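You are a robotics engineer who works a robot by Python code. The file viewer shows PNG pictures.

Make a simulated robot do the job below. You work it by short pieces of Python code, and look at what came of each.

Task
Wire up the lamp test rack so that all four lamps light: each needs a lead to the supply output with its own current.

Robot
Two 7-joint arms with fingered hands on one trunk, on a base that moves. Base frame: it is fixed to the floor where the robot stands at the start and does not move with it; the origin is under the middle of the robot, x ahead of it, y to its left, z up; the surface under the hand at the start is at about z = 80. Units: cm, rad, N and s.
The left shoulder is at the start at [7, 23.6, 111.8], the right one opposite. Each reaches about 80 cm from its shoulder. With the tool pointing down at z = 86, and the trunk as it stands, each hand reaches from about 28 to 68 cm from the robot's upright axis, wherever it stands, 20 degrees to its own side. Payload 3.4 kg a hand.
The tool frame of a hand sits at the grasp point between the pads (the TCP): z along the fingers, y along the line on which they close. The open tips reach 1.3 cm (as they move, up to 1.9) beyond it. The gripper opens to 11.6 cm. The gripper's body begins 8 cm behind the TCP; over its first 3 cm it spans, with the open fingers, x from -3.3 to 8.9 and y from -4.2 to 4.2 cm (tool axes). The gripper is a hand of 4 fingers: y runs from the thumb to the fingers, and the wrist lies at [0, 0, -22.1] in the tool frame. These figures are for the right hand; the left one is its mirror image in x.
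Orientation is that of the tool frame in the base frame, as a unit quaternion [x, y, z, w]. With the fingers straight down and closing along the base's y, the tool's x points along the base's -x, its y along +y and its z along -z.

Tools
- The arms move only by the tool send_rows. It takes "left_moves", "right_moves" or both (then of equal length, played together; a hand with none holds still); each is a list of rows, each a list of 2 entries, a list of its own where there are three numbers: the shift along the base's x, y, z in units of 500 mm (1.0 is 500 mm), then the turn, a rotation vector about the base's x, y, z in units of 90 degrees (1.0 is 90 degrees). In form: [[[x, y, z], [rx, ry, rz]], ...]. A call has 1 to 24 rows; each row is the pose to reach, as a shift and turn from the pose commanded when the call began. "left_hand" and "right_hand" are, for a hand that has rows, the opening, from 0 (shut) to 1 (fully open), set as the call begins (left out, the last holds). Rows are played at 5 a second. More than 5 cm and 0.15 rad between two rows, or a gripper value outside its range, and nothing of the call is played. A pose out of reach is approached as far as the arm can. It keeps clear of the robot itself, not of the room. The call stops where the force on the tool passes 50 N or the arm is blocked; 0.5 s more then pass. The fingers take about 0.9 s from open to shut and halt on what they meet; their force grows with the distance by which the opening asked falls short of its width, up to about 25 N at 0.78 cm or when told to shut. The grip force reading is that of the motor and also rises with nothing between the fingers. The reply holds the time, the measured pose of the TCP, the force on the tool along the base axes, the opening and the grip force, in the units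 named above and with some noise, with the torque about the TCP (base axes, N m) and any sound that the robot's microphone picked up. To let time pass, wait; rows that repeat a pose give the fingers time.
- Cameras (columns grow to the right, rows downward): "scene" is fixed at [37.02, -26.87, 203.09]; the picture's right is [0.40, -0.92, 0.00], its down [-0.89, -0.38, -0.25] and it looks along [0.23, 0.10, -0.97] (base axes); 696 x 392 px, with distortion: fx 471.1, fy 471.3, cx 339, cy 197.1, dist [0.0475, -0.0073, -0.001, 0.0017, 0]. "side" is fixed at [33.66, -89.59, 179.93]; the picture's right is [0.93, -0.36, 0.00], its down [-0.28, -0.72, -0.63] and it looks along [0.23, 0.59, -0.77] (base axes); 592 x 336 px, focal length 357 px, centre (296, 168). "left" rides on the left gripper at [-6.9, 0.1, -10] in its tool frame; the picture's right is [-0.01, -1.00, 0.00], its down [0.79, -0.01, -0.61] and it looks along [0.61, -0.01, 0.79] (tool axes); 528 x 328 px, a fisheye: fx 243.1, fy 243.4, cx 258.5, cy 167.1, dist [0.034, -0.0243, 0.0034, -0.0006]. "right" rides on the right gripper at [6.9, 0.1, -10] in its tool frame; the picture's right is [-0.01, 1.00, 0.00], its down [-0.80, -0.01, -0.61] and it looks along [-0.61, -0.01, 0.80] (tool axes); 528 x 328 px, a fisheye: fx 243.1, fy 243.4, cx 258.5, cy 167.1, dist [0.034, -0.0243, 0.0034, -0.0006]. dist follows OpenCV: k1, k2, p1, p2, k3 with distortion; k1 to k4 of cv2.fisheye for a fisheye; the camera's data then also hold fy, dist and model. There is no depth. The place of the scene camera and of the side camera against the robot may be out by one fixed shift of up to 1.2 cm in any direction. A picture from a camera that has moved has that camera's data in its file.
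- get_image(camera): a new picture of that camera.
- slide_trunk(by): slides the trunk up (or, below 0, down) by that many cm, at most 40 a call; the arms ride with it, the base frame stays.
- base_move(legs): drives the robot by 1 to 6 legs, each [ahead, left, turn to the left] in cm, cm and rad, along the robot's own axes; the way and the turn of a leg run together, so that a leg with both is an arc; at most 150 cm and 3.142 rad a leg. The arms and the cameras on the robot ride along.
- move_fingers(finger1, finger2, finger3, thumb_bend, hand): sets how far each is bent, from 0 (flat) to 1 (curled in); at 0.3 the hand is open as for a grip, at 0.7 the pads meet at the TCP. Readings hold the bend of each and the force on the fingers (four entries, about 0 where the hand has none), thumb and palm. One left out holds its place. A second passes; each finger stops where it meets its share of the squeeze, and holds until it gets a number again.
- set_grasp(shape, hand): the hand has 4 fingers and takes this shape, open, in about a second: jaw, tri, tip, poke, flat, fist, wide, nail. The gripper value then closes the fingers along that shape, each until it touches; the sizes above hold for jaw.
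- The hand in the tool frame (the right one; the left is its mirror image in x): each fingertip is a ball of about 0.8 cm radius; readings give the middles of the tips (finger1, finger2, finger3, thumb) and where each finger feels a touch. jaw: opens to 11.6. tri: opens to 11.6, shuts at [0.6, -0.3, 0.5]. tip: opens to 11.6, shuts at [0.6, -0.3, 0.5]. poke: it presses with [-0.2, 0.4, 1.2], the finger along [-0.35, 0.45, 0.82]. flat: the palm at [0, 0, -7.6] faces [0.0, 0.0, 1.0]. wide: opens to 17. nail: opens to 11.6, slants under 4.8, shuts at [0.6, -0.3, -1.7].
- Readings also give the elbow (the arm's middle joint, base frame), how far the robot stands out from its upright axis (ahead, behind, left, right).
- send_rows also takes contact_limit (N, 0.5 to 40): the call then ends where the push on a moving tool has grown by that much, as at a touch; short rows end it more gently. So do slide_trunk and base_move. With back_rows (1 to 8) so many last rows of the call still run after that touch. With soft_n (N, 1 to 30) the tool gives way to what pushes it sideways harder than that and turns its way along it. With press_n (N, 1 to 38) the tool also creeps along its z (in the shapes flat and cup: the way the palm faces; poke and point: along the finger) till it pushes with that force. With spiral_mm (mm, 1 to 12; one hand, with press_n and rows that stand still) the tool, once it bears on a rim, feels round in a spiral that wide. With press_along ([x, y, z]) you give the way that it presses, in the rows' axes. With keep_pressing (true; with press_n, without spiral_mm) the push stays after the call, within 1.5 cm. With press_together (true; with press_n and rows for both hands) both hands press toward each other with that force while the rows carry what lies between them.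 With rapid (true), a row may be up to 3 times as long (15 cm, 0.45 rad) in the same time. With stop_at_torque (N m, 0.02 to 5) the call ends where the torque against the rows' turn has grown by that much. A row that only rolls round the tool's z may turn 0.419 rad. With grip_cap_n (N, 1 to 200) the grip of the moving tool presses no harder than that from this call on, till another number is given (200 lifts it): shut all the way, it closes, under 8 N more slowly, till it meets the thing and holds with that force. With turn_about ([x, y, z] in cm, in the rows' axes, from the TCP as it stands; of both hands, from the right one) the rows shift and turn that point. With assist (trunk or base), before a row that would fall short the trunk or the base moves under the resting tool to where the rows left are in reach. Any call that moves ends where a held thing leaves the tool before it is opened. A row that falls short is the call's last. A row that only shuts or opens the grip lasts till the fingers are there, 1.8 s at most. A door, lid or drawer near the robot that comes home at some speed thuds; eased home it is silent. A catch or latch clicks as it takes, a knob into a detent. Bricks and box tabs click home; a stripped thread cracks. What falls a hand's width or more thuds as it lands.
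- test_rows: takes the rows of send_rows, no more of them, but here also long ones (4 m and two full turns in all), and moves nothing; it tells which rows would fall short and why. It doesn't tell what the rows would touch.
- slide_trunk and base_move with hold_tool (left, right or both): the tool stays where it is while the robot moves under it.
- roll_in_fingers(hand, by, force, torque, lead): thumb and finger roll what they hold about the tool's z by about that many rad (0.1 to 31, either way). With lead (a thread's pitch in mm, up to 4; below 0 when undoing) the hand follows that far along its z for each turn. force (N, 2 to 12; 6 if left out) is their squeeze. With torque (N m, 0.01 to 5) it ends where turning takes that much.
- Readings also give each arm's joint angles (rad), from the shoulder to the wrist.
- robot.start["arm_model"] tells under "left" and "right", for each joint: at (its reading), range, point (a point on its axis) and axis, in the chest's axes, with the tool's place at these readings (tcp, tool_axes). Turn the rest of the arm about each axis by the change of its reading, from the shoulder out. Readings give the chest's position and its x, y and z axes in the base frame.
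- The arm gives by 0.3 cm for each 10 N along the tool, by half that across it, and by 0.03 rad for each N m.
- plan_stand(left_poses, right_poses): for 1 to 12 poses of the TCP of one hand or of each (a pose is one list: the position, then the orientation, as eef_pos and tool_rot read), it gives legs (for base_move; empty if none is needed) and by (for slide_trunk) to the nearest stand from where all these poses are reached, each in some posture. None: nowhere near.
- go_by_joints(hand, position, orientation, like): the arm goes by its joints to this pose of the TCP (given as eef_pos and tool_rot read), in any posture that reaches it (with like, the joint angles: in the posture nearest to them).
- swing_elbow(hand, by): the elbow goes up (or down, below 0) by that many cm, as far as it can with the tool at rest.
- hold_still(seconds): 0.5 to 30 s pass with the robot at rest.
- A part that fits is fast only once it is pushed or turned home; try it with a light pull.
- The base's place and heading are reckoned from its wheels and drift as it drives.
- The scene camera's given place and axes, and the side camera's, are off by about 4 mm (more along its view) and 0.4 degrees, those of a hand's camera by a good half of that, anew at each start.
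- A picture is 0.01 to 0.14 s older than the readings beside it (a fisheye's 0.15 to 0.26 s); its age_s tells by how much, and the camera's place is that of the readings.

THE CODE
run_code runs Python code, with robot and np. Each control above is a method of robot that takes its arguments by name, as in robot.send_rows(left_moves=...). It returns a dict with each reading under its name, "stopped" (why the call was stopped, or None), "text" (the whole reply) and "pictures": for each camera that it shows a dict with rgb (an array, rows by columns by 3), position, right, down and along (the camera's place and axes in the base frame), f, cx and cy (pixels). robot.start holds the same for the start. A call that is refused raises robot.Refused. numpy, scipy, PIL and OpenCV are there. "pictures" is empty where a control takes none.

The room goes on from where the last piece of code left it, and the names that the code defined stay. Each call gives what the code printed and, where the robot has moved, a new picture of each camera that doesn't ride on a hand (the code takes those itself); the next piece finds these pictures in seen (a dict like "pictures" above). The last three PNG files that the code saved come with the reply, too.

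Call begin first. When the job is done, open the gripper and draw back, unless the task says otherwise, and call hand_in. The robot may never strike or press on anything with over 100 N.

Request:
begin()

```text
The code runs in /workdir/runs/start0.
time_s: 0.0
left_eef_pos: [51.1, 5.9, 121.0]
left_tool_rot: [0.0, 1.0, 0.0, 0.0]
left_ft_force: [0.4, -0.3, 0.5]
left_torque: [-0.01, -0.01, 0.02]
left_grip_width: 11.59
left_finger_force: 0.0
left_shape: jaw
left_bend: [0.3, 0.3, 0.3, 0.3]
left_finger forces: [0.0, 0.0, 0.1, 0.1, 0.0, 0.1]
left_fingertips: [[-1.87, 6.65, 0.47], [1.85, 6.53, 0.52], [1.94, -6.58, 0.45], [-1.86, -6.62, 0.53]]
left_joint angles: [2.265, 0.012, -1.773, 0.639, -0.986, 2.009, -0.885]
left_elbow: [28.23, 21.04, 128.83]
right_eef_pos: [39.17, -36.21, 113.89]
right_tool_rot: [0.0, 1.0, 0.001, -0.001]
right_ft_force: [0.7, -0.1, 0.7]
right_torque: [0.01, 0.03, 0.0]
right_grip_width: 11.62
right_finger_force: 0.0
right_shape: jaw
right_bend: [0.3, 0.3, 0.3, 0.3]
right_finger forces: [0.0, 0.0, 0.1, 0.0, 0.0, 0.0]
right_fingertips: [[1.85, 6.61, 0.54], [-1.91, 6.54, 0.53], [-1.96, -6.61, 0.49], [1.85, -6.6, 0.48]]
right_joint angles: [0.0, 2.3, 0.3, 1.726, -0.799, 1.684, 1.89]
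right_elbow: [9.7, -43.35, 130.42]
trunk travel left (down, up): [-62.5, 31.5]
robot x, y, heading: [-0.16, -0.27, 0.002]
stands out: [60.5, 26.3, 29.2, 51.0]
chest position: [0.21, -0.13, 111.92]
chest axes: [[1.0, 0.0, -0.0024], [0.0, 1.0, 0.0012], [0.0024, -0.0012, 1.0]]
at 0 s; pictures: scene, side
```

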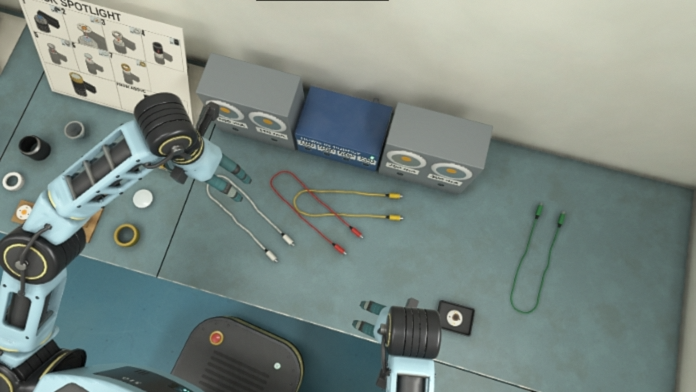

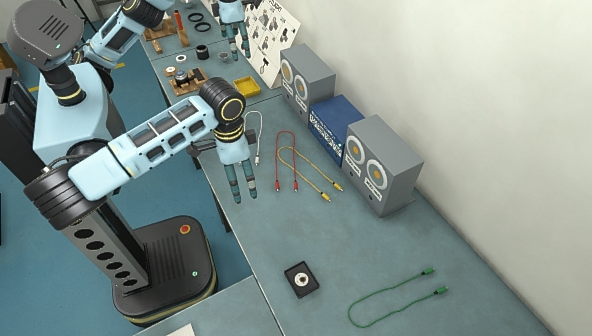

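```python
from PIL import Image
import cv2
def save(p,name,s=2,crop=None):
    im=p['rgb'] if isinstance(p,dict) else p
    if crop: im=im[crop[1]:crop[3],crop[0]:crop[2]]
    im=cv2.resize(np.asarray(im,dtype=np.uint8),None,fx=s,fy=s,interpolation=cv2.INTER_CUBIC)
    Image.fromarray(im).save(name)
print(robot.start.keys())
print(robot.start['arm_model'])
r=robot.get_image(camera='left'); print(r.keys()); 
L=r['pictures']['left']; print({k:v for k,v in L.items() if k!='rgb'})
R=robot.get_image(camera='right')['pictures']['right']
save(L,'l.png');save(R,'r.png')
S=robot.start['pictures']['scene']
print({k:v for k,v in S.items() if k!='rgb'})
save(S,'s.png',4,(180,40,510,280))
```

```text
dict_keys(['stopped', 'text', 'time_s', 'left_eef_pos', 'left_tool_rot', 'left_ft_force', 'left_torque', 'left_grip_width', 'left_finger_force', 'left_shape', 'left_bend', 'left_finger forces', 'left_fingertips', 'left_joint angles', 'left_elbow', 'right_eef_pos', 'right_tool_rot', 'right_ft_force', 'right_torque', 'right_grip_width', 'right_finger_force', 'right_shape', 'right_bend', 'right_finger forces', 'right_fingertips', 'right_joint angles', 'right_elbow', 'trunk travel left (down, up)', 'robot x, y, heading', 'stands out', 'chest position', 'chest axes', 'pictures', 'arm_model'])
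{'left': {'at': [2.26474, 0.01274, -1.77413, 0.63862, -0.98698, 2.0087, -0.88453], 'range': [[-1.15192, 2.96706], [-0.40143, 2.56563], [-2.56563, 2.56563], [0.03491, 2.51327], [-2.86234, 2.86234], [-2.00713, 2.00713], [-3.00197, 3.00197]], 'point': [[6.73, 17.06, 0.0], [6.73, 23.75, 0.0], [13.02, 23.86, 5.26], [28.11, 21.31, 17.12], [35.88, 18.02, 22.71], [50.31, 6.2, 31.55], [50.33, 6.19, 26.05]], 'axis': [[0.0, -1.0, 0.0012], [-0.6415, 0.0009, 0.7671], [-0.7671, -0.0136, -0.6414], [0.6263, 0.2009, -0.7533], [-0.6988, 0.573, -0.4282], [0.6335, 0.7737, 0.0013], [-0.0044, 0.0019, 1.0]], 'slides': [False, False, False, False, False, False, False], 'tcp': [50.4, 6.16, 9.41], 'tool_axes': [[-1.0, -0.0001, -0.0044], [-0.0001, 1.0, -0.0019], [0.0044, -0.0019, -1.0]]}, 'right': {'at': [-0.00017, 2.30069, 0.30072, 1.72648, -0.79971, 1.68407, 1.89002], 'range': [[-1.15192, 2.96706], [-0.40143, 2.56563], [-2.56563, 2.56563], [0.03491, 2.51327], [-2.86234, 2.86234], [-2.00713, 2.00713], [-3.00197, 3.00197]], 'point': [[6.73, -16.78, 0.05], [6.73, -23.47, 0.05], [6.72, -29.58, 5.53], [9.42, -43.27, 18.95], [19.0, -42.27, 22.07], [38.47, -35.85, 24.48], [38.49, -35.86, 18.98]], 'axis': [[0.0, -1.0, 0.0012], [-1.0, 0.0, -0.0023], [-0.0016, -0.7445, 0.6677], [-0.2978, 0.6377, 0.7104], [0.9433, 0.3108, 0.1165], [-0.3126, 0.9499, -0.0028], [0.0042, -0.0016, -1.0]], 'slides': [False, False, False, False, False, False, False], 'tcp': [38.56, -35.89, 2.34], 'tool_axes': [[-1.0, 0.0013, -0.0042], [0.0013, 1.0, -0.0015], [0.0042, -0.0016, -1.0]]}}
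dict_keys(['stopped', 'text', 'taken', 'pictures'])
{'position': array([ 57.88,   5.99, 130.88]), 'right': array([ 0.0091, -1.    , -0.0014]), 'down': array([-0.7952, -0.0081,  0.6063]), 'along': array([-0.6062, -0.0043, -0.7953]), 'f': 243.1, 'cx': 258.5, 'cy': 167.1, 'fy': 243.4, 'dist': array([ 0.034 , -0.0243,  0.0034, -0.0006]), 'model': 'fisheye', 'age_s': 0.174}
{'position': array([ 37.02, -26.87, 203.09]), 'right': array([ 0.3967, -0.918 ,  0.    ]), 'down': array([-0.8879, -0.3837, -0.2539]), 'along': array([ 0.2331,  0.1007, -0.9672]), 'f': 471.1, 'cx': 339.0, 'cy': 197.1, 'fy': 471.3, 'dist': array([ 0.0475, -0.0073, -0.001 ,  0.0017,  0.    ]), 'model': 'radial', 'age_s': 0.044}
at 0 s; pictures: l.png, r.png, s.png
```

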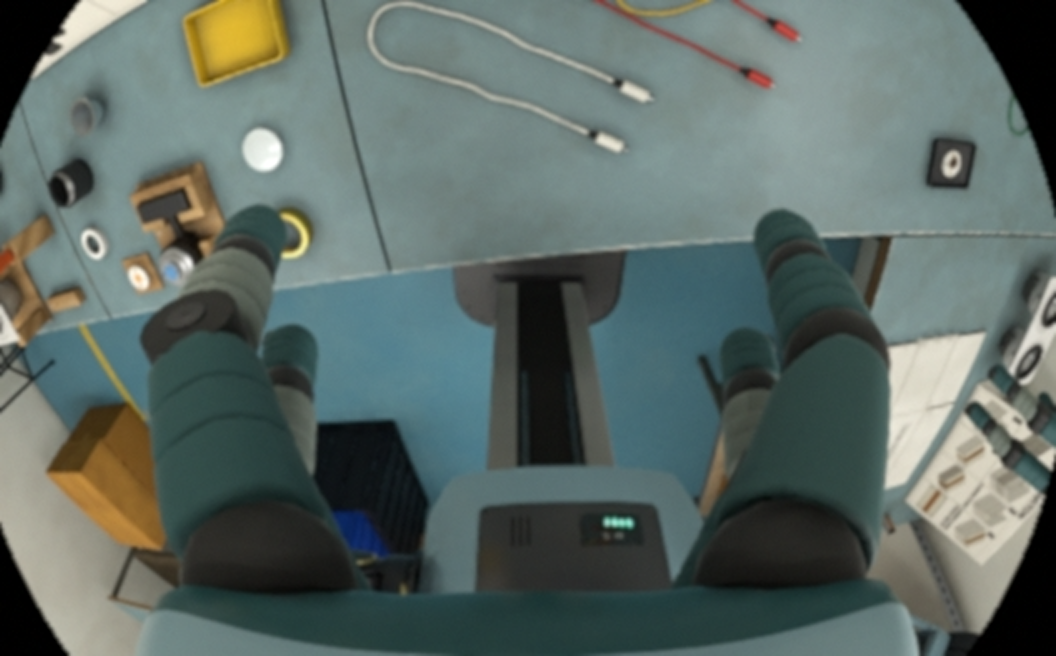

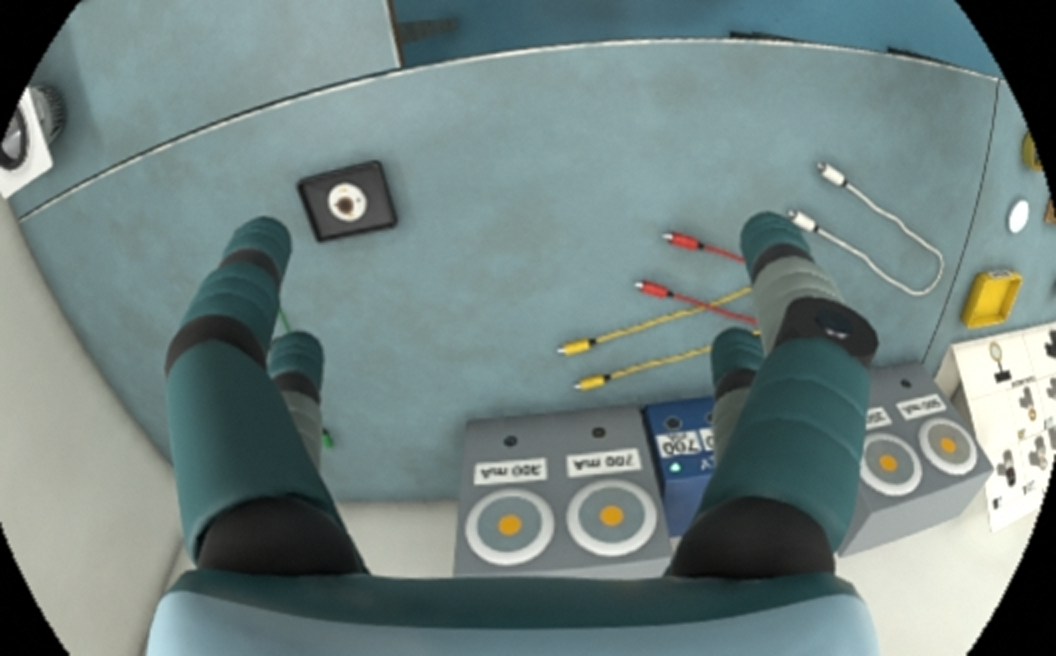

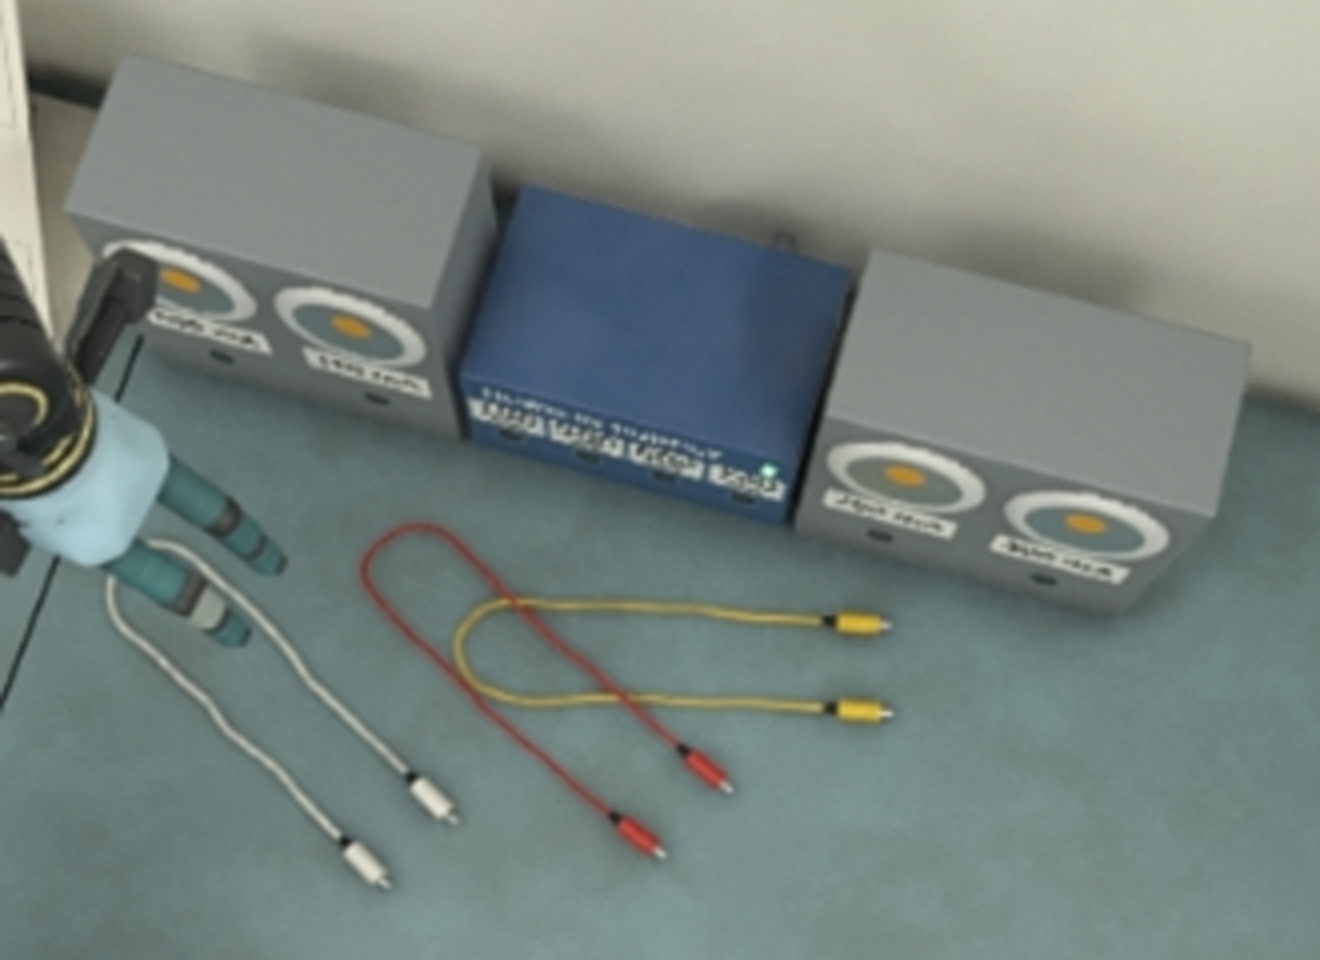

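```python
from scipy.spatial.transform import Rotation as Rot
np.set_printoptions(precision=2,suppress=True)
def K_(p): return np.array([[p['f'],0,p['cx']],[0,p.get('fy',p['f']),p['cy']],[0,0,1.]])
def Rc(p):
    M=np.stack([p['right'],p['down'],p['along']],1).astype(float)
    u,s,v=np.linalg.svd(M); return u@v
def ray(p,uv):
    pt=np.array(uv,float).reshape(1,1,2)
    if p.get('model')=='fisheye':
        x=(uv[0]-p['cx'])/p['f']; y=(uv[1]-p['cy'])/p['fy']
        td=np.hypot(x,y); t=td;k=p['dist']
        for i in range(20): t=td/(1+k[0]*t**2+k[1]*t**4+k[2]*t**6+k[3]*t**8)
        d=np.array([x/max(td,1e-9)*np.sin(t),y/max(td,1e-9)*np.sin(t),np.cos(t)])
    else:
        n=cv2.undistortPoints(pt,K_(p),np.array(p.get('dist',np.zeros(5)),float)).ravel()
        d=np.array([n[0],n[1],1]);d/=np.linalg.norm(d)
    return Rc(p)@d
def proj(p,X):
    X=np.atleast_2d(np.array(X,float)); c=(X-p['position'])@Rc(p)
    if p.get('model')=='fisheye':
        r=np.hypot(c[:,0],c[:,1]); t=np.arctan2(r,c[:,2]);k=p['dist']
        td=t*(1+k[0]*t**2+k[1]*t**4+k[2]*t**6+k[3]*t**8)
        o=np.stack([p['cx']+p['f']*td*c[:,0]/np.maximum(r,1e-9),p['cy']+p['fy']*td*c[:,1]/np.maximum(r,1e-9)],1)
    else:
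        o=cv2.projectPoints(c.reshape(-1,1,3),np.zeros(3),np.zeros(3),K_(p),np.array(p.get('dist',np.zeros(5)),float))[0].reshape(-1,2)
    return o if len(o)>1 else o[0]
def onz(p,uv,z):
    d=ray(p,uv);o=p['position'];return o+d*(z-o[2])/d[2]
def onplane(p,uv,P,n):
    d=ray(p,uv);o=p['position'];return o+d*((np.array(P)-o)@n)/(d@n)
def tri(obs):
    A=np.zeros((3,3));b=np.zeros(3)
    for p,uv in obs:
        d=ray(p,uv);M=np.eye(3)-np.outer(d,d);A+=M;b+=M@p['position']
    X=np.linalg.solve(A,b)
    return X,[np.round(proj(p,X)-uv,1) for p,uv in obs]
def s4(u,v): return (180+(u+.5)/4-.5,40+(v+.5)/4-.5)
def h2(u,v): return ((u+.5)/2-.5,(v+.5)/2-.5)
D=robot.start['pictures']['side']
print('yellow1',tri([(S,s4(860,624)),(R,h2(592,383))]))
print('yellow2',tri([(S,s4(860,711)),(R,h2(577,347))]))
print('red1',tri([(S,s4(706,770)),(R,h2(655,289)),(L,h2(785,30))]))
print('red2',tri([(S,s4(637,835)),(R,h2(685,241)),(L,h2(758,78))]))
print('w1',tri([(S,s4(432,797)),(R,h2(803,221)),(L,h2(634,91))]))
print('w2',tri([(S,s4(366,861)),(R,h2(832,175)),(L,h2(608,141))]))
print('s300',tri([(S,s4(1043,578)),(R,h2(511,441))]))
print('s700',tri([(S,s4(880,535)),(R,h2(598,432))]))
print('sup700',tri([(S,s4(745,497)),(R,h2(674,423))]))
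print('lampL',tri([(S,s4(222,357)),(R,h2(906,383))]))
for n,uv in dict(g1=(540,209),g2=(562,217),gl=(522,312),tray=(456,317),edge1=(157,276),edge2=(550,392)).items(): print(n,onz(S,uv,80))
for uv in [(140,340),(462,438),(785,522),(1115,615)]: print(onz(S,s4(*uv),80))
save(D,'d.png',4,(220,30,470,330))
```

```text
yellow1 (array([ 72.81, -27.52,  80.5 ]), [array([-0.6, -0. ]), array([-0.6,  0.2])])
yellow2 (array([ 67.32, -29.73,  80.27]), [array([-0.6, -0. ]), array([-0.7,  0.2])])
red1 (array([ 59.52, -21.81,  80.35]), [array([-0.9,  0. ]), array([-1.2,  0.8]), array([-0.2,  0.4])])
red2 (array([ 53.68, -19.38,  80.36]), [array([-0.9,  0.3]), array([-1. ,  0.9]), array([-0.1,  0.1])])
w1 (array([50.59, -5.93, 80.3 ]), [array([-1.2,  0.4]), array([-0.9,  0.7]), array([ 0.4, -0.1])])
w2 (array([45.03, -3.71, 80.31]), [array([-1.5,  0.4]), array([-0.9,  0.8]), array([ 0.7, -0.1])])
s300 (array([ 79.55, -37.44,  83.82]), [array([-0.2, -0.1]), array([-0.3,  0. ])])
s700 (array([ 78.05, -26.55,  83.86]), [array([-0.3, -0. ]), array([-0.3,  0.1])])
sup700 (array([ 76.78, -17.15,  84.06]), [array([-1.1,  0.1]), array([-1.1,  0.5])])
lampL (array([71.74, 18.95, 84.38]), [array([-0.9,  0.5]), array([-0.7,  0.6])])
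g1 [ 84.84 -64.37  80.  ]
g2 [ 85.02 -70.24  80.  ]
gl [ 57.49 -68.11  80.  ]
tray [ 49.71 -53.45  80.  ]
edge1 [28.83 20.62 80.  ]
edge2 [ 42.33 -79.67  80.  ]
[72.11 26.3  80.  ]
[74.47  2.57 80.  ]
[ 77.7 -20.3  80. ]
[ 80.39 -43.18  80.  ]
at 0 s; pictures: d.png
```

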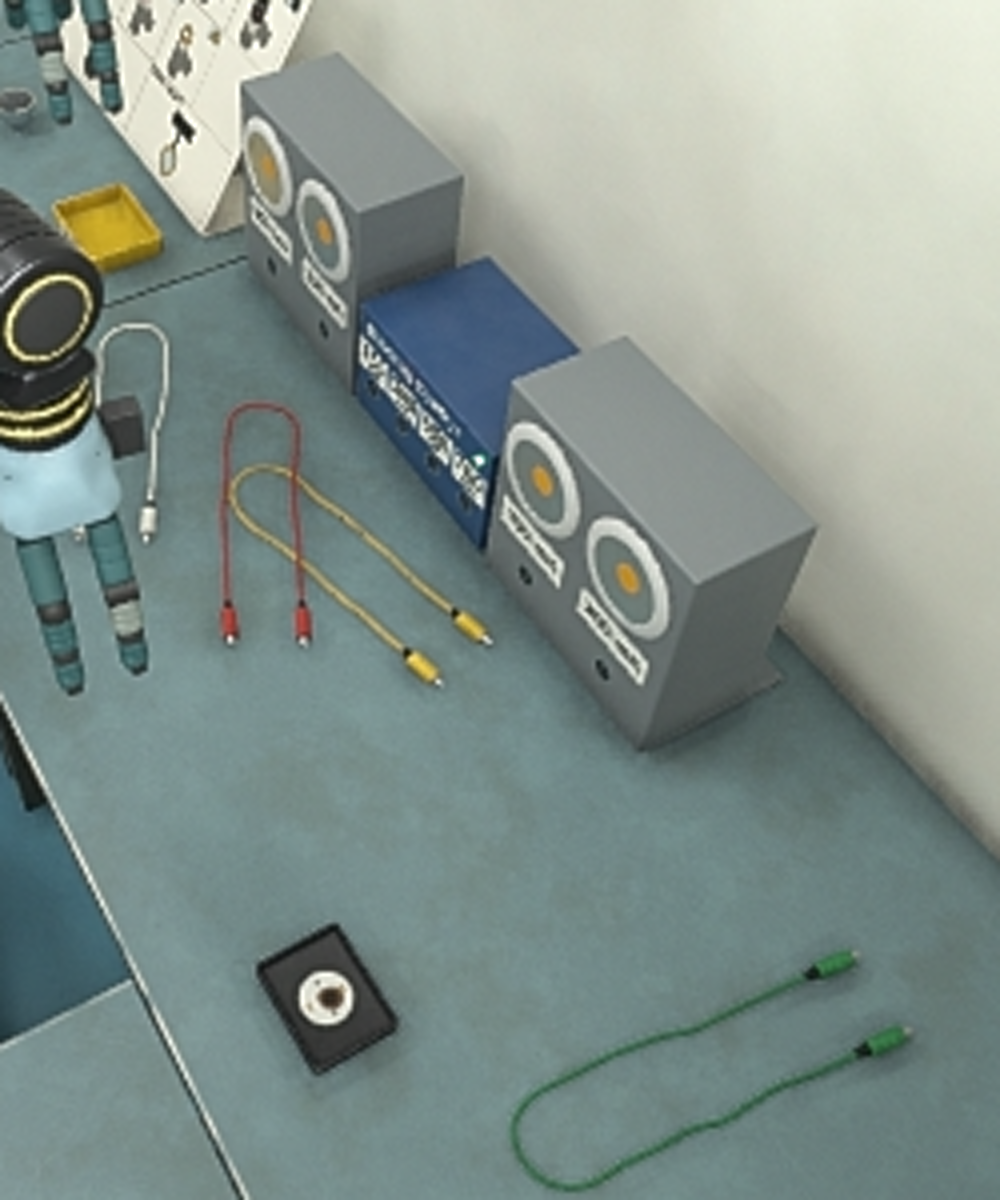

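```python
st=dict(robot.start)
def upd(r):
    for k,v in r.items():
        if k not in('pictures',): st[k]=v
    return r
def pose(h): return np.array(st[h+'_eef_pos'],float),Rot.from_quat(st[h+'_tool_rot'])
DOWN=Rot.from_quat([0,1,0,0])
def ori(yaw,tilt=0,roll=0):
    # yaw deg: heading of tool -x ; tilt deg: fingers swing toward heading
    return Rot.from_euler('z',yaw,degrees=True)*Rot.from_euler('x',roll,degrees=True)*Rot.from_euler('y',-tilt,degrees=True)*DOWN
def mkrows(h,P,Q,step=4.0,astep=0.13,nmin=1,base=None):
    p0,q0=base if base else pose(h)
    d=np.array(P,float)-p0; rv=(Q*q0.inv()).as_rotvec() if Q is not None else np.zeros(3)
    n=max(nmin,int(np.ceil(np.linalg.norm(d)/step)),int(np.ceil(np.linalg.norm(rv)/astep)))
    return [[list(d*i/n/50),list(rv*i/n/(np.pi/2))] for i in range(1,n+1)]
def brief(h,r=None):
    p,q=pose(h)
    print(h,'p',p,'z',q.as_matrix()[:,2],'y',q.as_matrix()[:,1],'F',st[h+'_ft_force'],'w',st[h+'_grip_width'],'ff',st[h+'_finger_force'],'stop',st.get('stopped'),'t',st['time_s'])
def move(h,P,Q=None,step=4.0,astep=0.13,grip=None,quiet=False,**kw):
    for it in range(5):
        rows=mkrows(h,P,Q,step,astep)
        last=len(rows)<=24
        a={h+'_moves':rows[:24]}
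        if grip is not None: a[h+'_hand']=grip
        r=upd(robot.send_rows(**a,**kw))
        if last or r['stopped']: break
    if not quiet: brief(h)
    return r
def test(h,P,Q):
    rows=mkrows(h,P,Q,8,0.3)
    print(robot.test_rows(**{h+'_moves':rows[:24]})['text'])
def cam(c): return robot.get_image(camera=c)['pictures'][c]
test('right',[55,-12,98],ori(7.6,25))
test('left',[40,30,120],DOWN)
```

```text
every row is in reach
right fingertips at the last pose, as now bent (base frame): [[52.5, -5.5, 96.8], [55.9, -5.0, 98.4], [57.6, -18.1, 98.4], [54.2, -18.6, 96.8]]
every row is in reach
left fingertips at the last pose, as now bent (base frame): [[41.6, 36.7, 119.5], [37.8, 36.7, 119.5], [37.8, 23.5, 119.5], [41.6, 23.5, 119.5]]
at 0 s; pictures: scene, side
```

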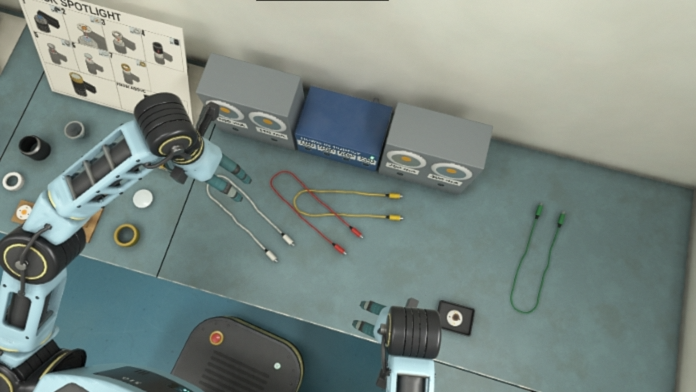

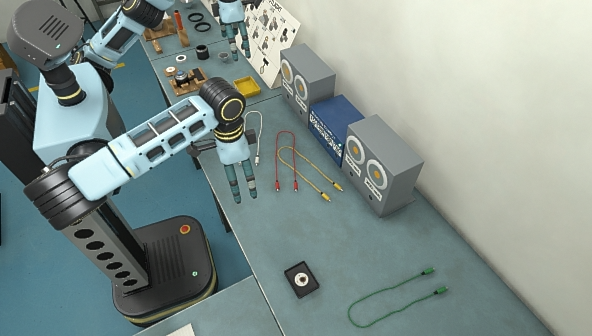

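```python
move('left',[36,36,120],DOWN)
move('right',[58,-12,92],ori(7.6,25))
R1=cam('right');save(Image.fromarray(R1['rgb']).rotate(180).__array__(),'r.png',2.5)
print(st['text'])
```

```text
left p [ 36.59  34.78 120.25] z [-0.  0. -1.] y [0. 1. 0.] F [0.0, -0.8, 0.0] w 11.59 ff 0.1 stop None t 2.9
right p [ 57.54 -12.24  92.56] z [ 0.41  0.05 -0.91] y [-0.12  0.99 -0.  ] F [0.1, -0.1, -0.4] w 11.62 ff 0.0 stop None t 5.5
Traceback (most recent call last):
  File "code4", line 4, in <module>
    R1=cam('right');save(Image.fromarray(R1['rgb']).rotate(180).__array__(),'r.png',2.5)
                         ^^^^^^^^^^^^^^^^^^^^^^^^^^^^^^^^^^^^^^^^^^^^^^^^
AttributeError: 'Image' object has no attribute '__array__'
at 5 s; pictures: scene, side
```

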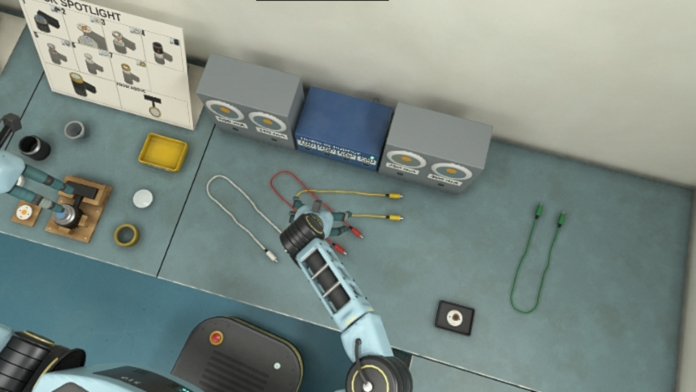

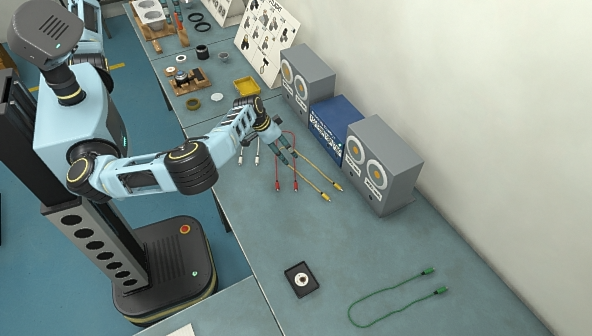

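```python
brief('right')
r=upd(robot.hold_still(seconds=0.5));print(r['text'])
R1=cam('right');save(R1['rgb'][::-1,::-1].copy(),'r.png',2.5)
```

```text
right p [ 57.54 -12.24  92.56] z [ 0.41  0.05 -0.91] y [-0.12  0.99 -0.  ] F [0.1, -0.1, -0.4] w 11.62 ff 0.0 stop None t 5.5
time_s: 6.0
left_eef_pos: [36.62, 34.75, 120.03]
left_tool_rot: [0.0, 1.0, 0.0, -0.001]
left_ft_force: [0.4, -0.4, 0.2]
left_mean force: [0.38, -0.46, 0.4]
left_torque: [-0.01, -0.03, 0.01]
left_grip_width: 11.59
left_finger_force: 0.0
left_shape: jaw
left_bend: [0.3, 0.3, 0.3, 0.3]
left_finger forces: [0.0, 0.0, 0.0, 0.0, 0.1, 0.1]
left_fingertips: [[-1.87, 6.65, 0.47], [1.85, 6.53, 0.52], [1.94, -6.58, 0.45], [-1.86, -6.62, 0.53]]
left_joint angles: [2.958, 1.002, -2.342, 1.63, -0.906, 2.019, -1.066]
left_elbow: [12.11, 45.51, 127.82]
right_eef_pos: [57.59, -12.31, 92.4]
right_tool_rot: [-0.061, 0.975, 0.013, 0.215]
right_ft_force: [-0.4, 0.0, -0.2]
right_mean force: [0.28, 0.06, -0.46]
right_torque: [0.01, -0.02, -0.02]
right_grip_width: 11.62
right_finger_force: 0.1
right_shape: jaw
right_bend: [0.3, 0.3, 0.3, 0.3]
right_finger forces: [0.0, 0.1, 0.0, 0.0, 0.0, 0.0]
right_fingertips: [[1.85, 6.61, 0.54], [-1.91, 6.54, 0.53], [-1.96, -6.61, 0.49], [1.85, -6.6, 0.48]]
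right_joint angles: [-1.143, 2.564, 1.065, 1.702, -1.623, 1.019, 2.59]
right_elbow: [29.73, -36.5, 120.64]
trunk travel left (down, up): [-62.5, 31.5]
robot x, y, heading: [-0.16, -0.27, 0.002]
stands out: [61.5, 26.3, 53.0, 43.8]
chest position: [0.32, 0.11, 111.81]
chest axes: [[1.0, 0.0, -0.0025], [0.0, 1.0, -0.0006], [0.0025, 0.0006, 1.0]]
at 6 s; pictures: scene, side, r.png
```

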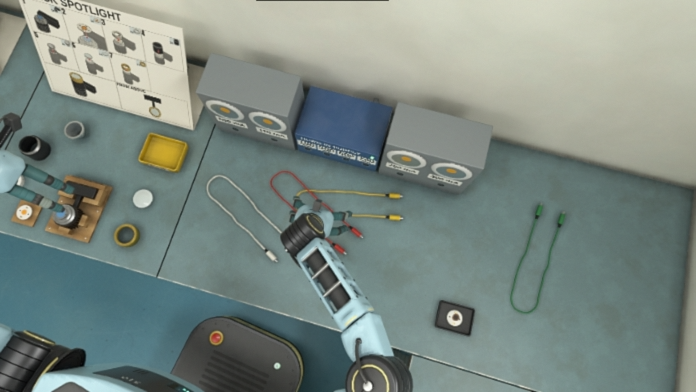

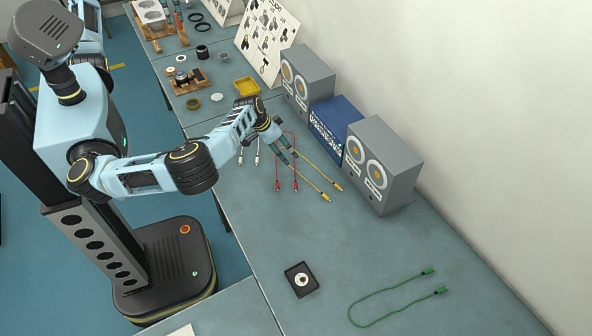

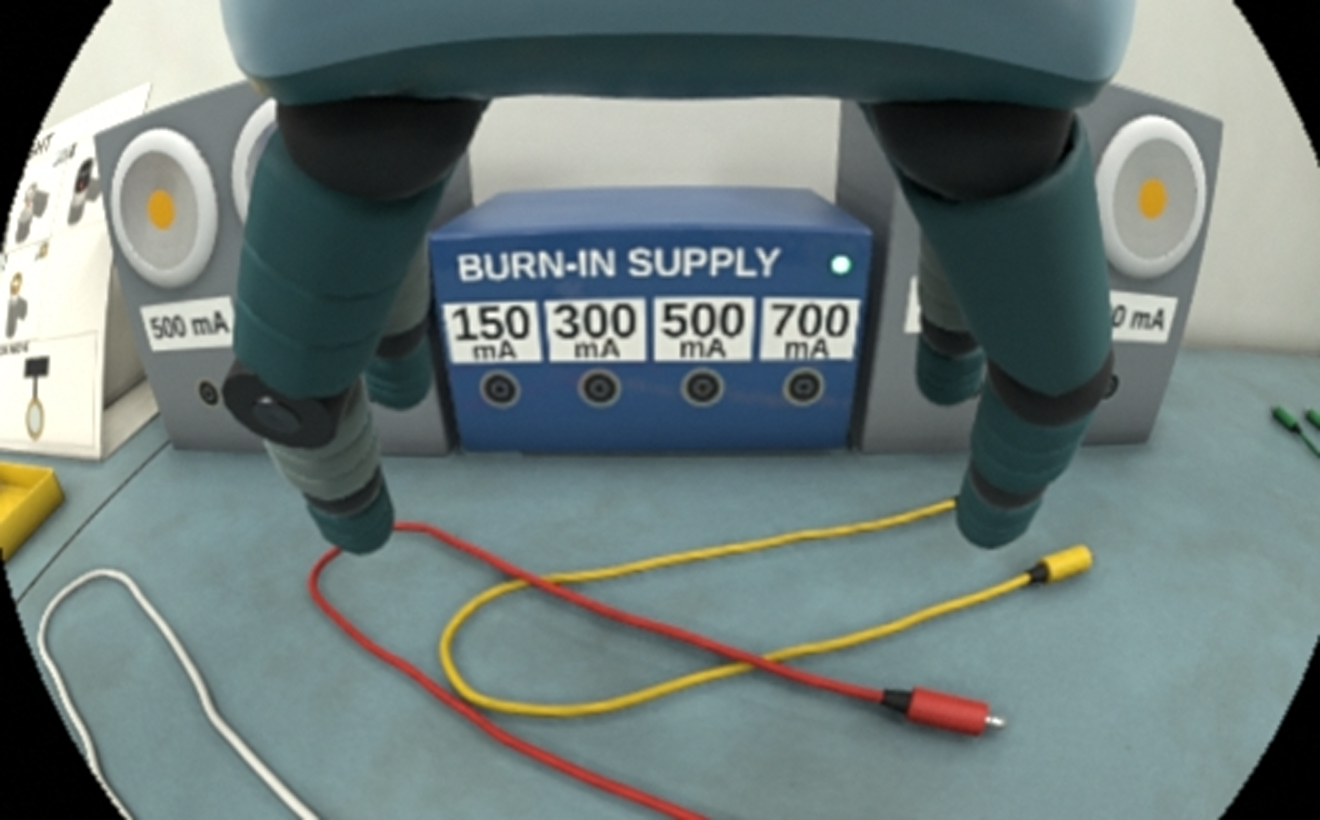

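```python
def up(p): return p['rgb'][::-1,::-1].copy()
ims=[]
for sh,g in (('tip',0.25),('tip',0.1),('nail',0.25),('nail',0.1),('tri',0.1),('jaw',0.1)):
    if st['right_shape']!=sh: upd(robot.set_grasp(shape=sh,hand='right'))
    r=upd(robot.send_rows(right_moves=[[[0,0,0],[0,0,0]]]*3,right_hand=g))
    print(sh,g,st['right_grip_width'],st['right_fingertips'],st['right_bend'])
    ims.append(up(cam('right')))
save(np.vstack([np.hstack(ims[0:2]),np.hstack(ims[2:4]),np.hstack(ims[4:6])]),'r.png',1.4)
```

```text
tip 0.25 2.71 [[1.96, 2.19, 0.54], [-1.96, 2.23, 0.49], [-1.88, -2.16, 0.49], [1.88, -2.25, 0.45]] [0.6, 0.6, 0.6, 0.61]
tip 0.1 1.12 [[1.89, 1.26, 0.42], [-1.9, 1.33, 0.34], [-1.96, -1.3, 0.4], [1.92, -1.34, 0.53]] [0.67, 0.67, 0.66, 0.66]
nail 0.25 2.91 [[1.9, 2.25, -1.81], [-1.92, 2.18, -1.8], [-1.94, -2.16, -1.72], [1.89, -2.12, -1.78]] [0.65, 0.65, 0.64, 0.48]
nail 0.1 1.19 [[1.89, 1.43, -1.76], [-1.82, 1.29, -1.76], [-1.93, -1.32, -1.78], [1.89, -1.49, -1.73]] [0.72, 0.72, 0.72, 0.48]
tri 0.1 1.11 [[1.88, 1.41, 0.52], [-1.86, 1.47, 0.49], [-1.88, -1.39, 0.52], [1.94, -1.4, 0.54]] [0.66, 0.66, 0.65, 0.66]
jaw 0.1 1.12 [[1.93, 1.26, 0.4], [-1.94, 1.31, 0.37], [-1.88, -1.34, 0.55], [1.87, -1.48, 0.58]] [0.66, 0.66, 0.66, 0.66]
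at 23 s; pictures: scene, side, r.png
```

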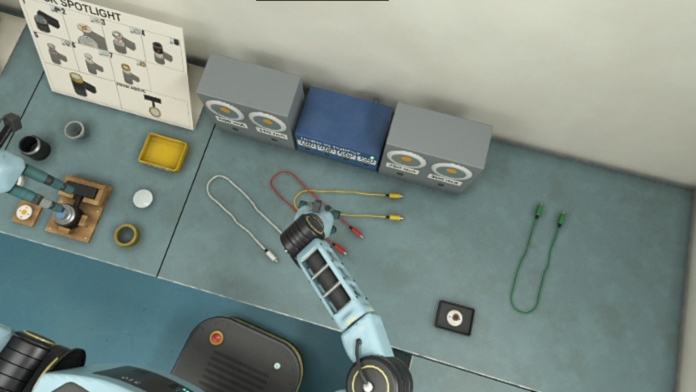

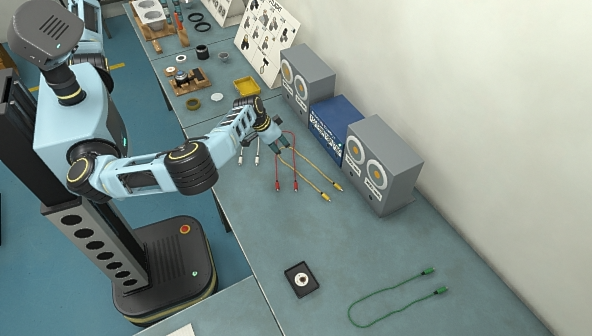

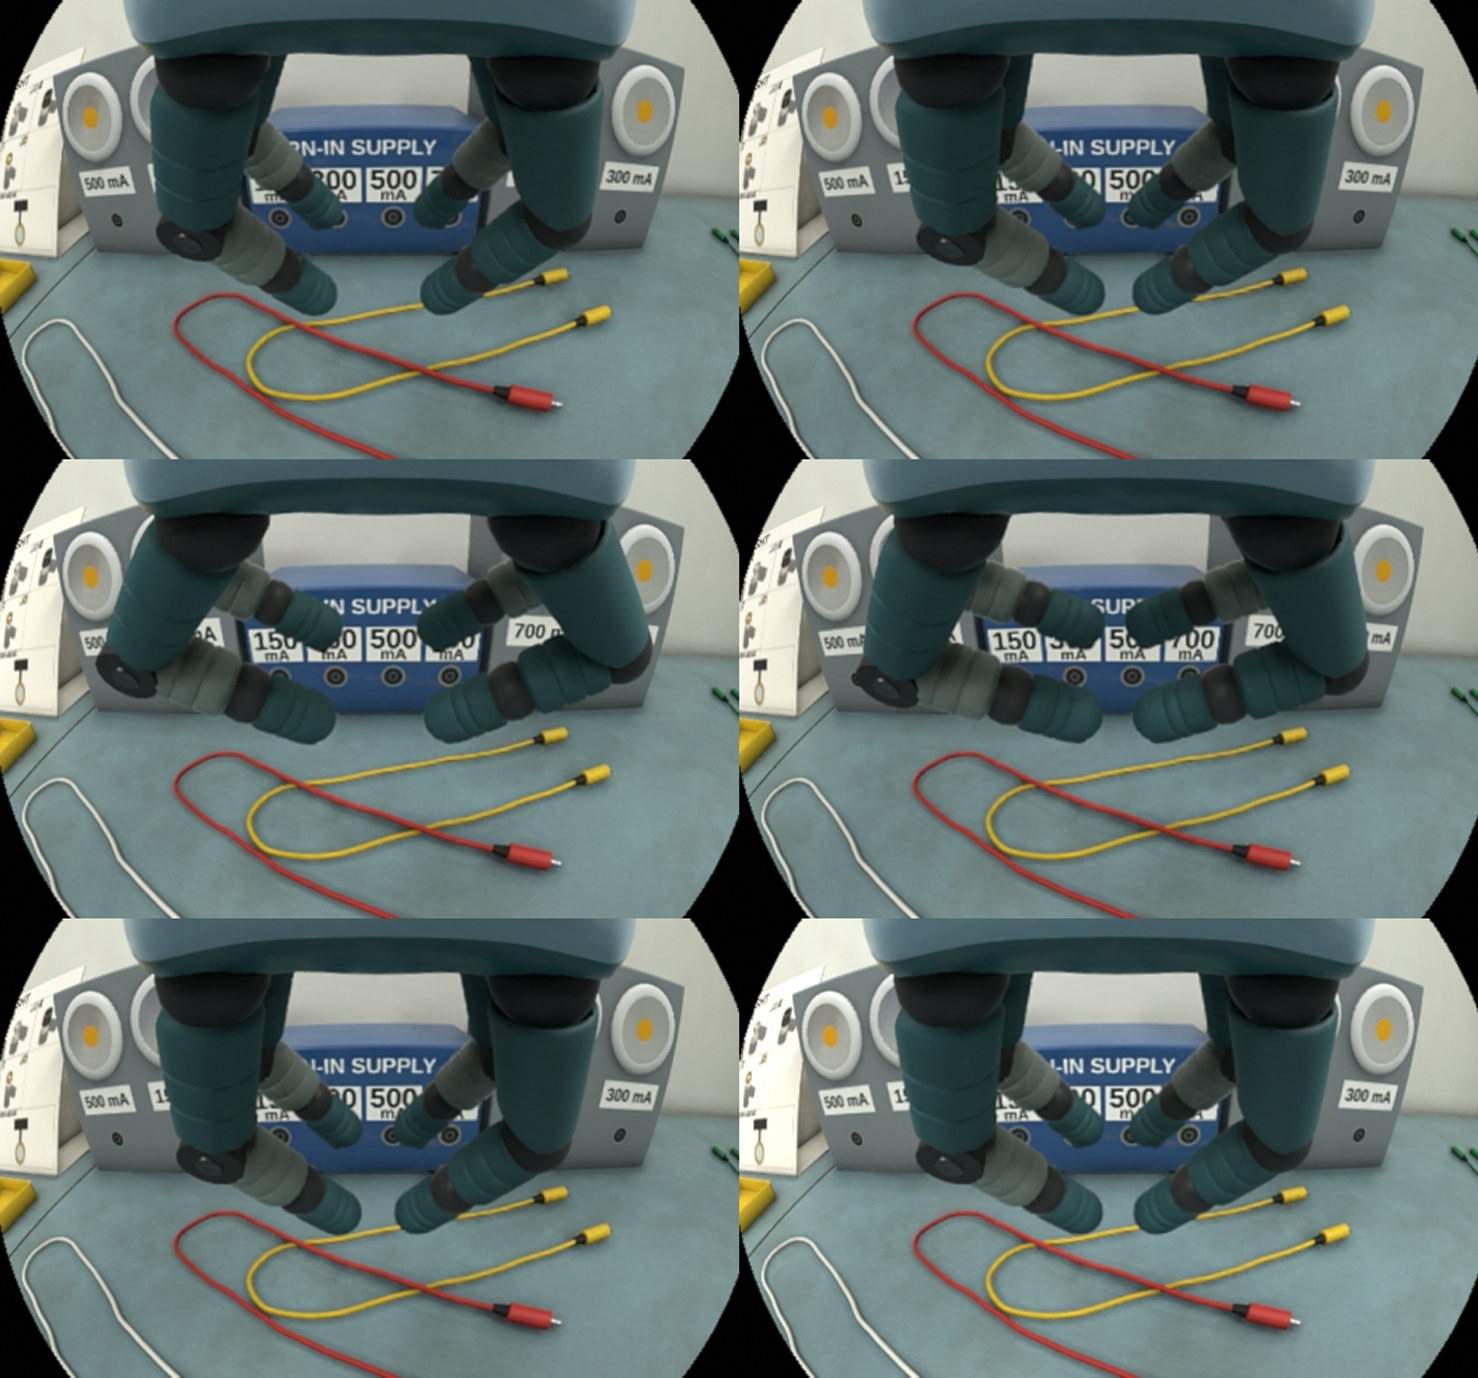

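```python
upd(robot.set_grasp(shape='nail',hand='right'))
upd(robot.send_rows(right_moves=[[[0,0,0],[0,0,0]]]*3,right_hand=0.15))
print(st['right_fingertips'],st['right_bend'])
ims=[]
r=upd(robot.move_fingers(finger2=0.6,finger3=0.6,hand='right'))
print(st['right_fingertips'],st['right_bend'],st['right_grip_width'],st['right_shape']);ims.append(up(cam('right')))
r=upd(robot.move_fingers(finger2=0.8,finger3=0.8,hand='right'))
print(st['right_fingertips'],st['right_bend'],st['right_grip_width'],st['right_finger forces']);ims.append(up(cam('right')))
r=upd(robot.move_fingers(finger2=0.6,finger3=0.6,finger1=0.0,thumb_bend=0.0,hand='right'))
print(st['right_fingertips'],st['right_bend'],st['right_grip_width']);ims.append(up(cam('right')))
r=upd(robot.move_fingers(finger1=1.0,hand='right'))
print(st['right_fingertips'],st['right_bend'],st['right_grip_width']);ims.append(up(cam('right')))
save(np.vstack([np.hstack(ims[0:2]),np.hstack(ims[2:4])]),'r.png',1.4)
print(r['text'])
def u25(u,v): return (527-((u+.5)/2.5-.5),327-((v+.5)/2.5-.5))
for n,uv in dict(pin=(1005,722),front=(987,718),rear=(910,704),boot=(884,698),t=(950,695),b=(945,728)).items(): print(n,onz(R1,u25(*uv),80.5))
def d4(u,v): return (220+(u+.5)/4-.5,30+(v+.5)/4-.5)
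print('top',tri([(S,s4(1213,510)),(D,d4(695,585)),(R1,u25(1223,122))]))
print('suptop',tri([(S,s4(462,372)),(D,d4(360,302)),(R1,u25(430,237))]))
```

```text
[[1.93, 1.7, -1.74], [-1.9, 1.69, -1.72], [-1.88, -1.65, -1.68], [1.94, -1.69, -1.72]] [0.7, 0.7, 0.7, 0.48]
[[1.93, 1.7, -1.74], [-1.97, 0.95, -0.58], [-1.84, -0.98, -0.59], [1.94, -1.69, -1.72]] [0.7, 0.72, 0.72, 0.48] 1.81 fingers
[[1.93, 1.7, -1.74], [-1.85, 0.51, -0.1], [-1.9, -0.58, -0.13], [1.94, -1.69, -1.72]] [0.7, 0.73, 0.72, 0.48] 1.81 [0.0, 0.1, 0.0, 0.0, 0.0, 0.0]
[[1.99, 3.67, -0.46], [-1.92, 2.24, 0.46], [-1.86, -2.1, 0.53], [1.81, -6.22, -0.04]] [0.5, 0.6, 0.6, 0.42] 8.43
[[1.86, -0.21, -1.55], [-1.92, 2.24, 0.46], [-1.86, -2.1, 0.53], [1.84, -9.13, -1.16]] [0.8, 0.6, 0.6, 0.0] 7.5
time_s: 31.8
left_eef_pos: [36.63, 34.75, 120.03]
left_tool_rot: [0.0, 1.0, 0.0, -0.001]
left_ft_force: [-0.4, 0.1, -0.4]
left_mean force: [-0.08, 0.0, -0.01]
left_torque: [-0.01, -0.02, 0.01]
left_grip_width: 11.59
left_finger_force: 0.1
left_shape: jaw
left_bend: [0.3, 0.3, 0.3, 0.3]
left_finger forces: [0.1, 0.0, 0.0, 0.1, 0.1, 0.0]
left_fingertips: [[-1.87, 6.65, 0.47], [1.85, 6.53, 0.52], [1.94, -6.58, 0.45], [-1.86, -6.62, 0.53]]
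left_joint angles: [2.958, 1.002, -2.342, 1.63, -0.906, 2.019, -1.066]
left_elbow: [12.11, 45.51, 127.82]
right_eef_pos: [57.57, -12.43, 92.53]
right_tool_rot: [-0.061, 0.975, 0.013, 0.215]
right_ft_force: [0.2, -0.8, 0.3]
right_mean force: [0.16, 0.19, -0.07]
right_torque: [-0.01, 0.01, -0.01]
right_grip_width: 7.5
right_finger_force: 0.1
right_shape: fingers
right_bend: [0.8, 0.6, 0.6, 0.0]
right_finger forces: [0.0, 0.0, 0.1, 0.0, 0.0, 0.0]
right_fingertips: [[1.86, -0.21, -1.55], [-1.92, 2.24, 0.46], [-1.86, -2.1, 0.53], [1.84, -9.13, -1.16]]
right_joint angles: [-1.14, 2.56, 1.063, 1.709, -1.625, 1.021, 2.592]
right_elbow: [29.44, -36.15, 120.76]
trunk travel left (down, up): [-62.5, 31.5]
robot x, y, heading: [-0.16, -0.27, 0.002]
stands out: [60.9, 26.3, 53.0, 43.9]
chest position: [0.32, 0.11, 111.81]
chest axes: [[1.0, 0.0, -0.0025], [0.0, 1.0, -0.0007], [0.0025, 0.0007, 1.0]]
pin [ 58.6  -24.09  80.5 ]
front [ 58.83 -23.42  80.5 ]
rear [ 59.6  -20.59  80.5 ]
boot [ 59.88 -19.67  80.5 ]
t [ 59.94 -22.19  80.5 ]
b [ 58.52 -21.73  80.5 ]
top (array([ 80.28, -43.24, 102.52]), [array([0.5, 0.4]), array([-0.5,  1.4]), array([2.3, 2.4])])
suptop (array([74.64,  1.76, 93.03]), [array([-1.5, -1.2]), array([-0.1,  2. ]), array([-0.1,  3.2])])
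at 32 s; pictures: scene, side, r.png
```

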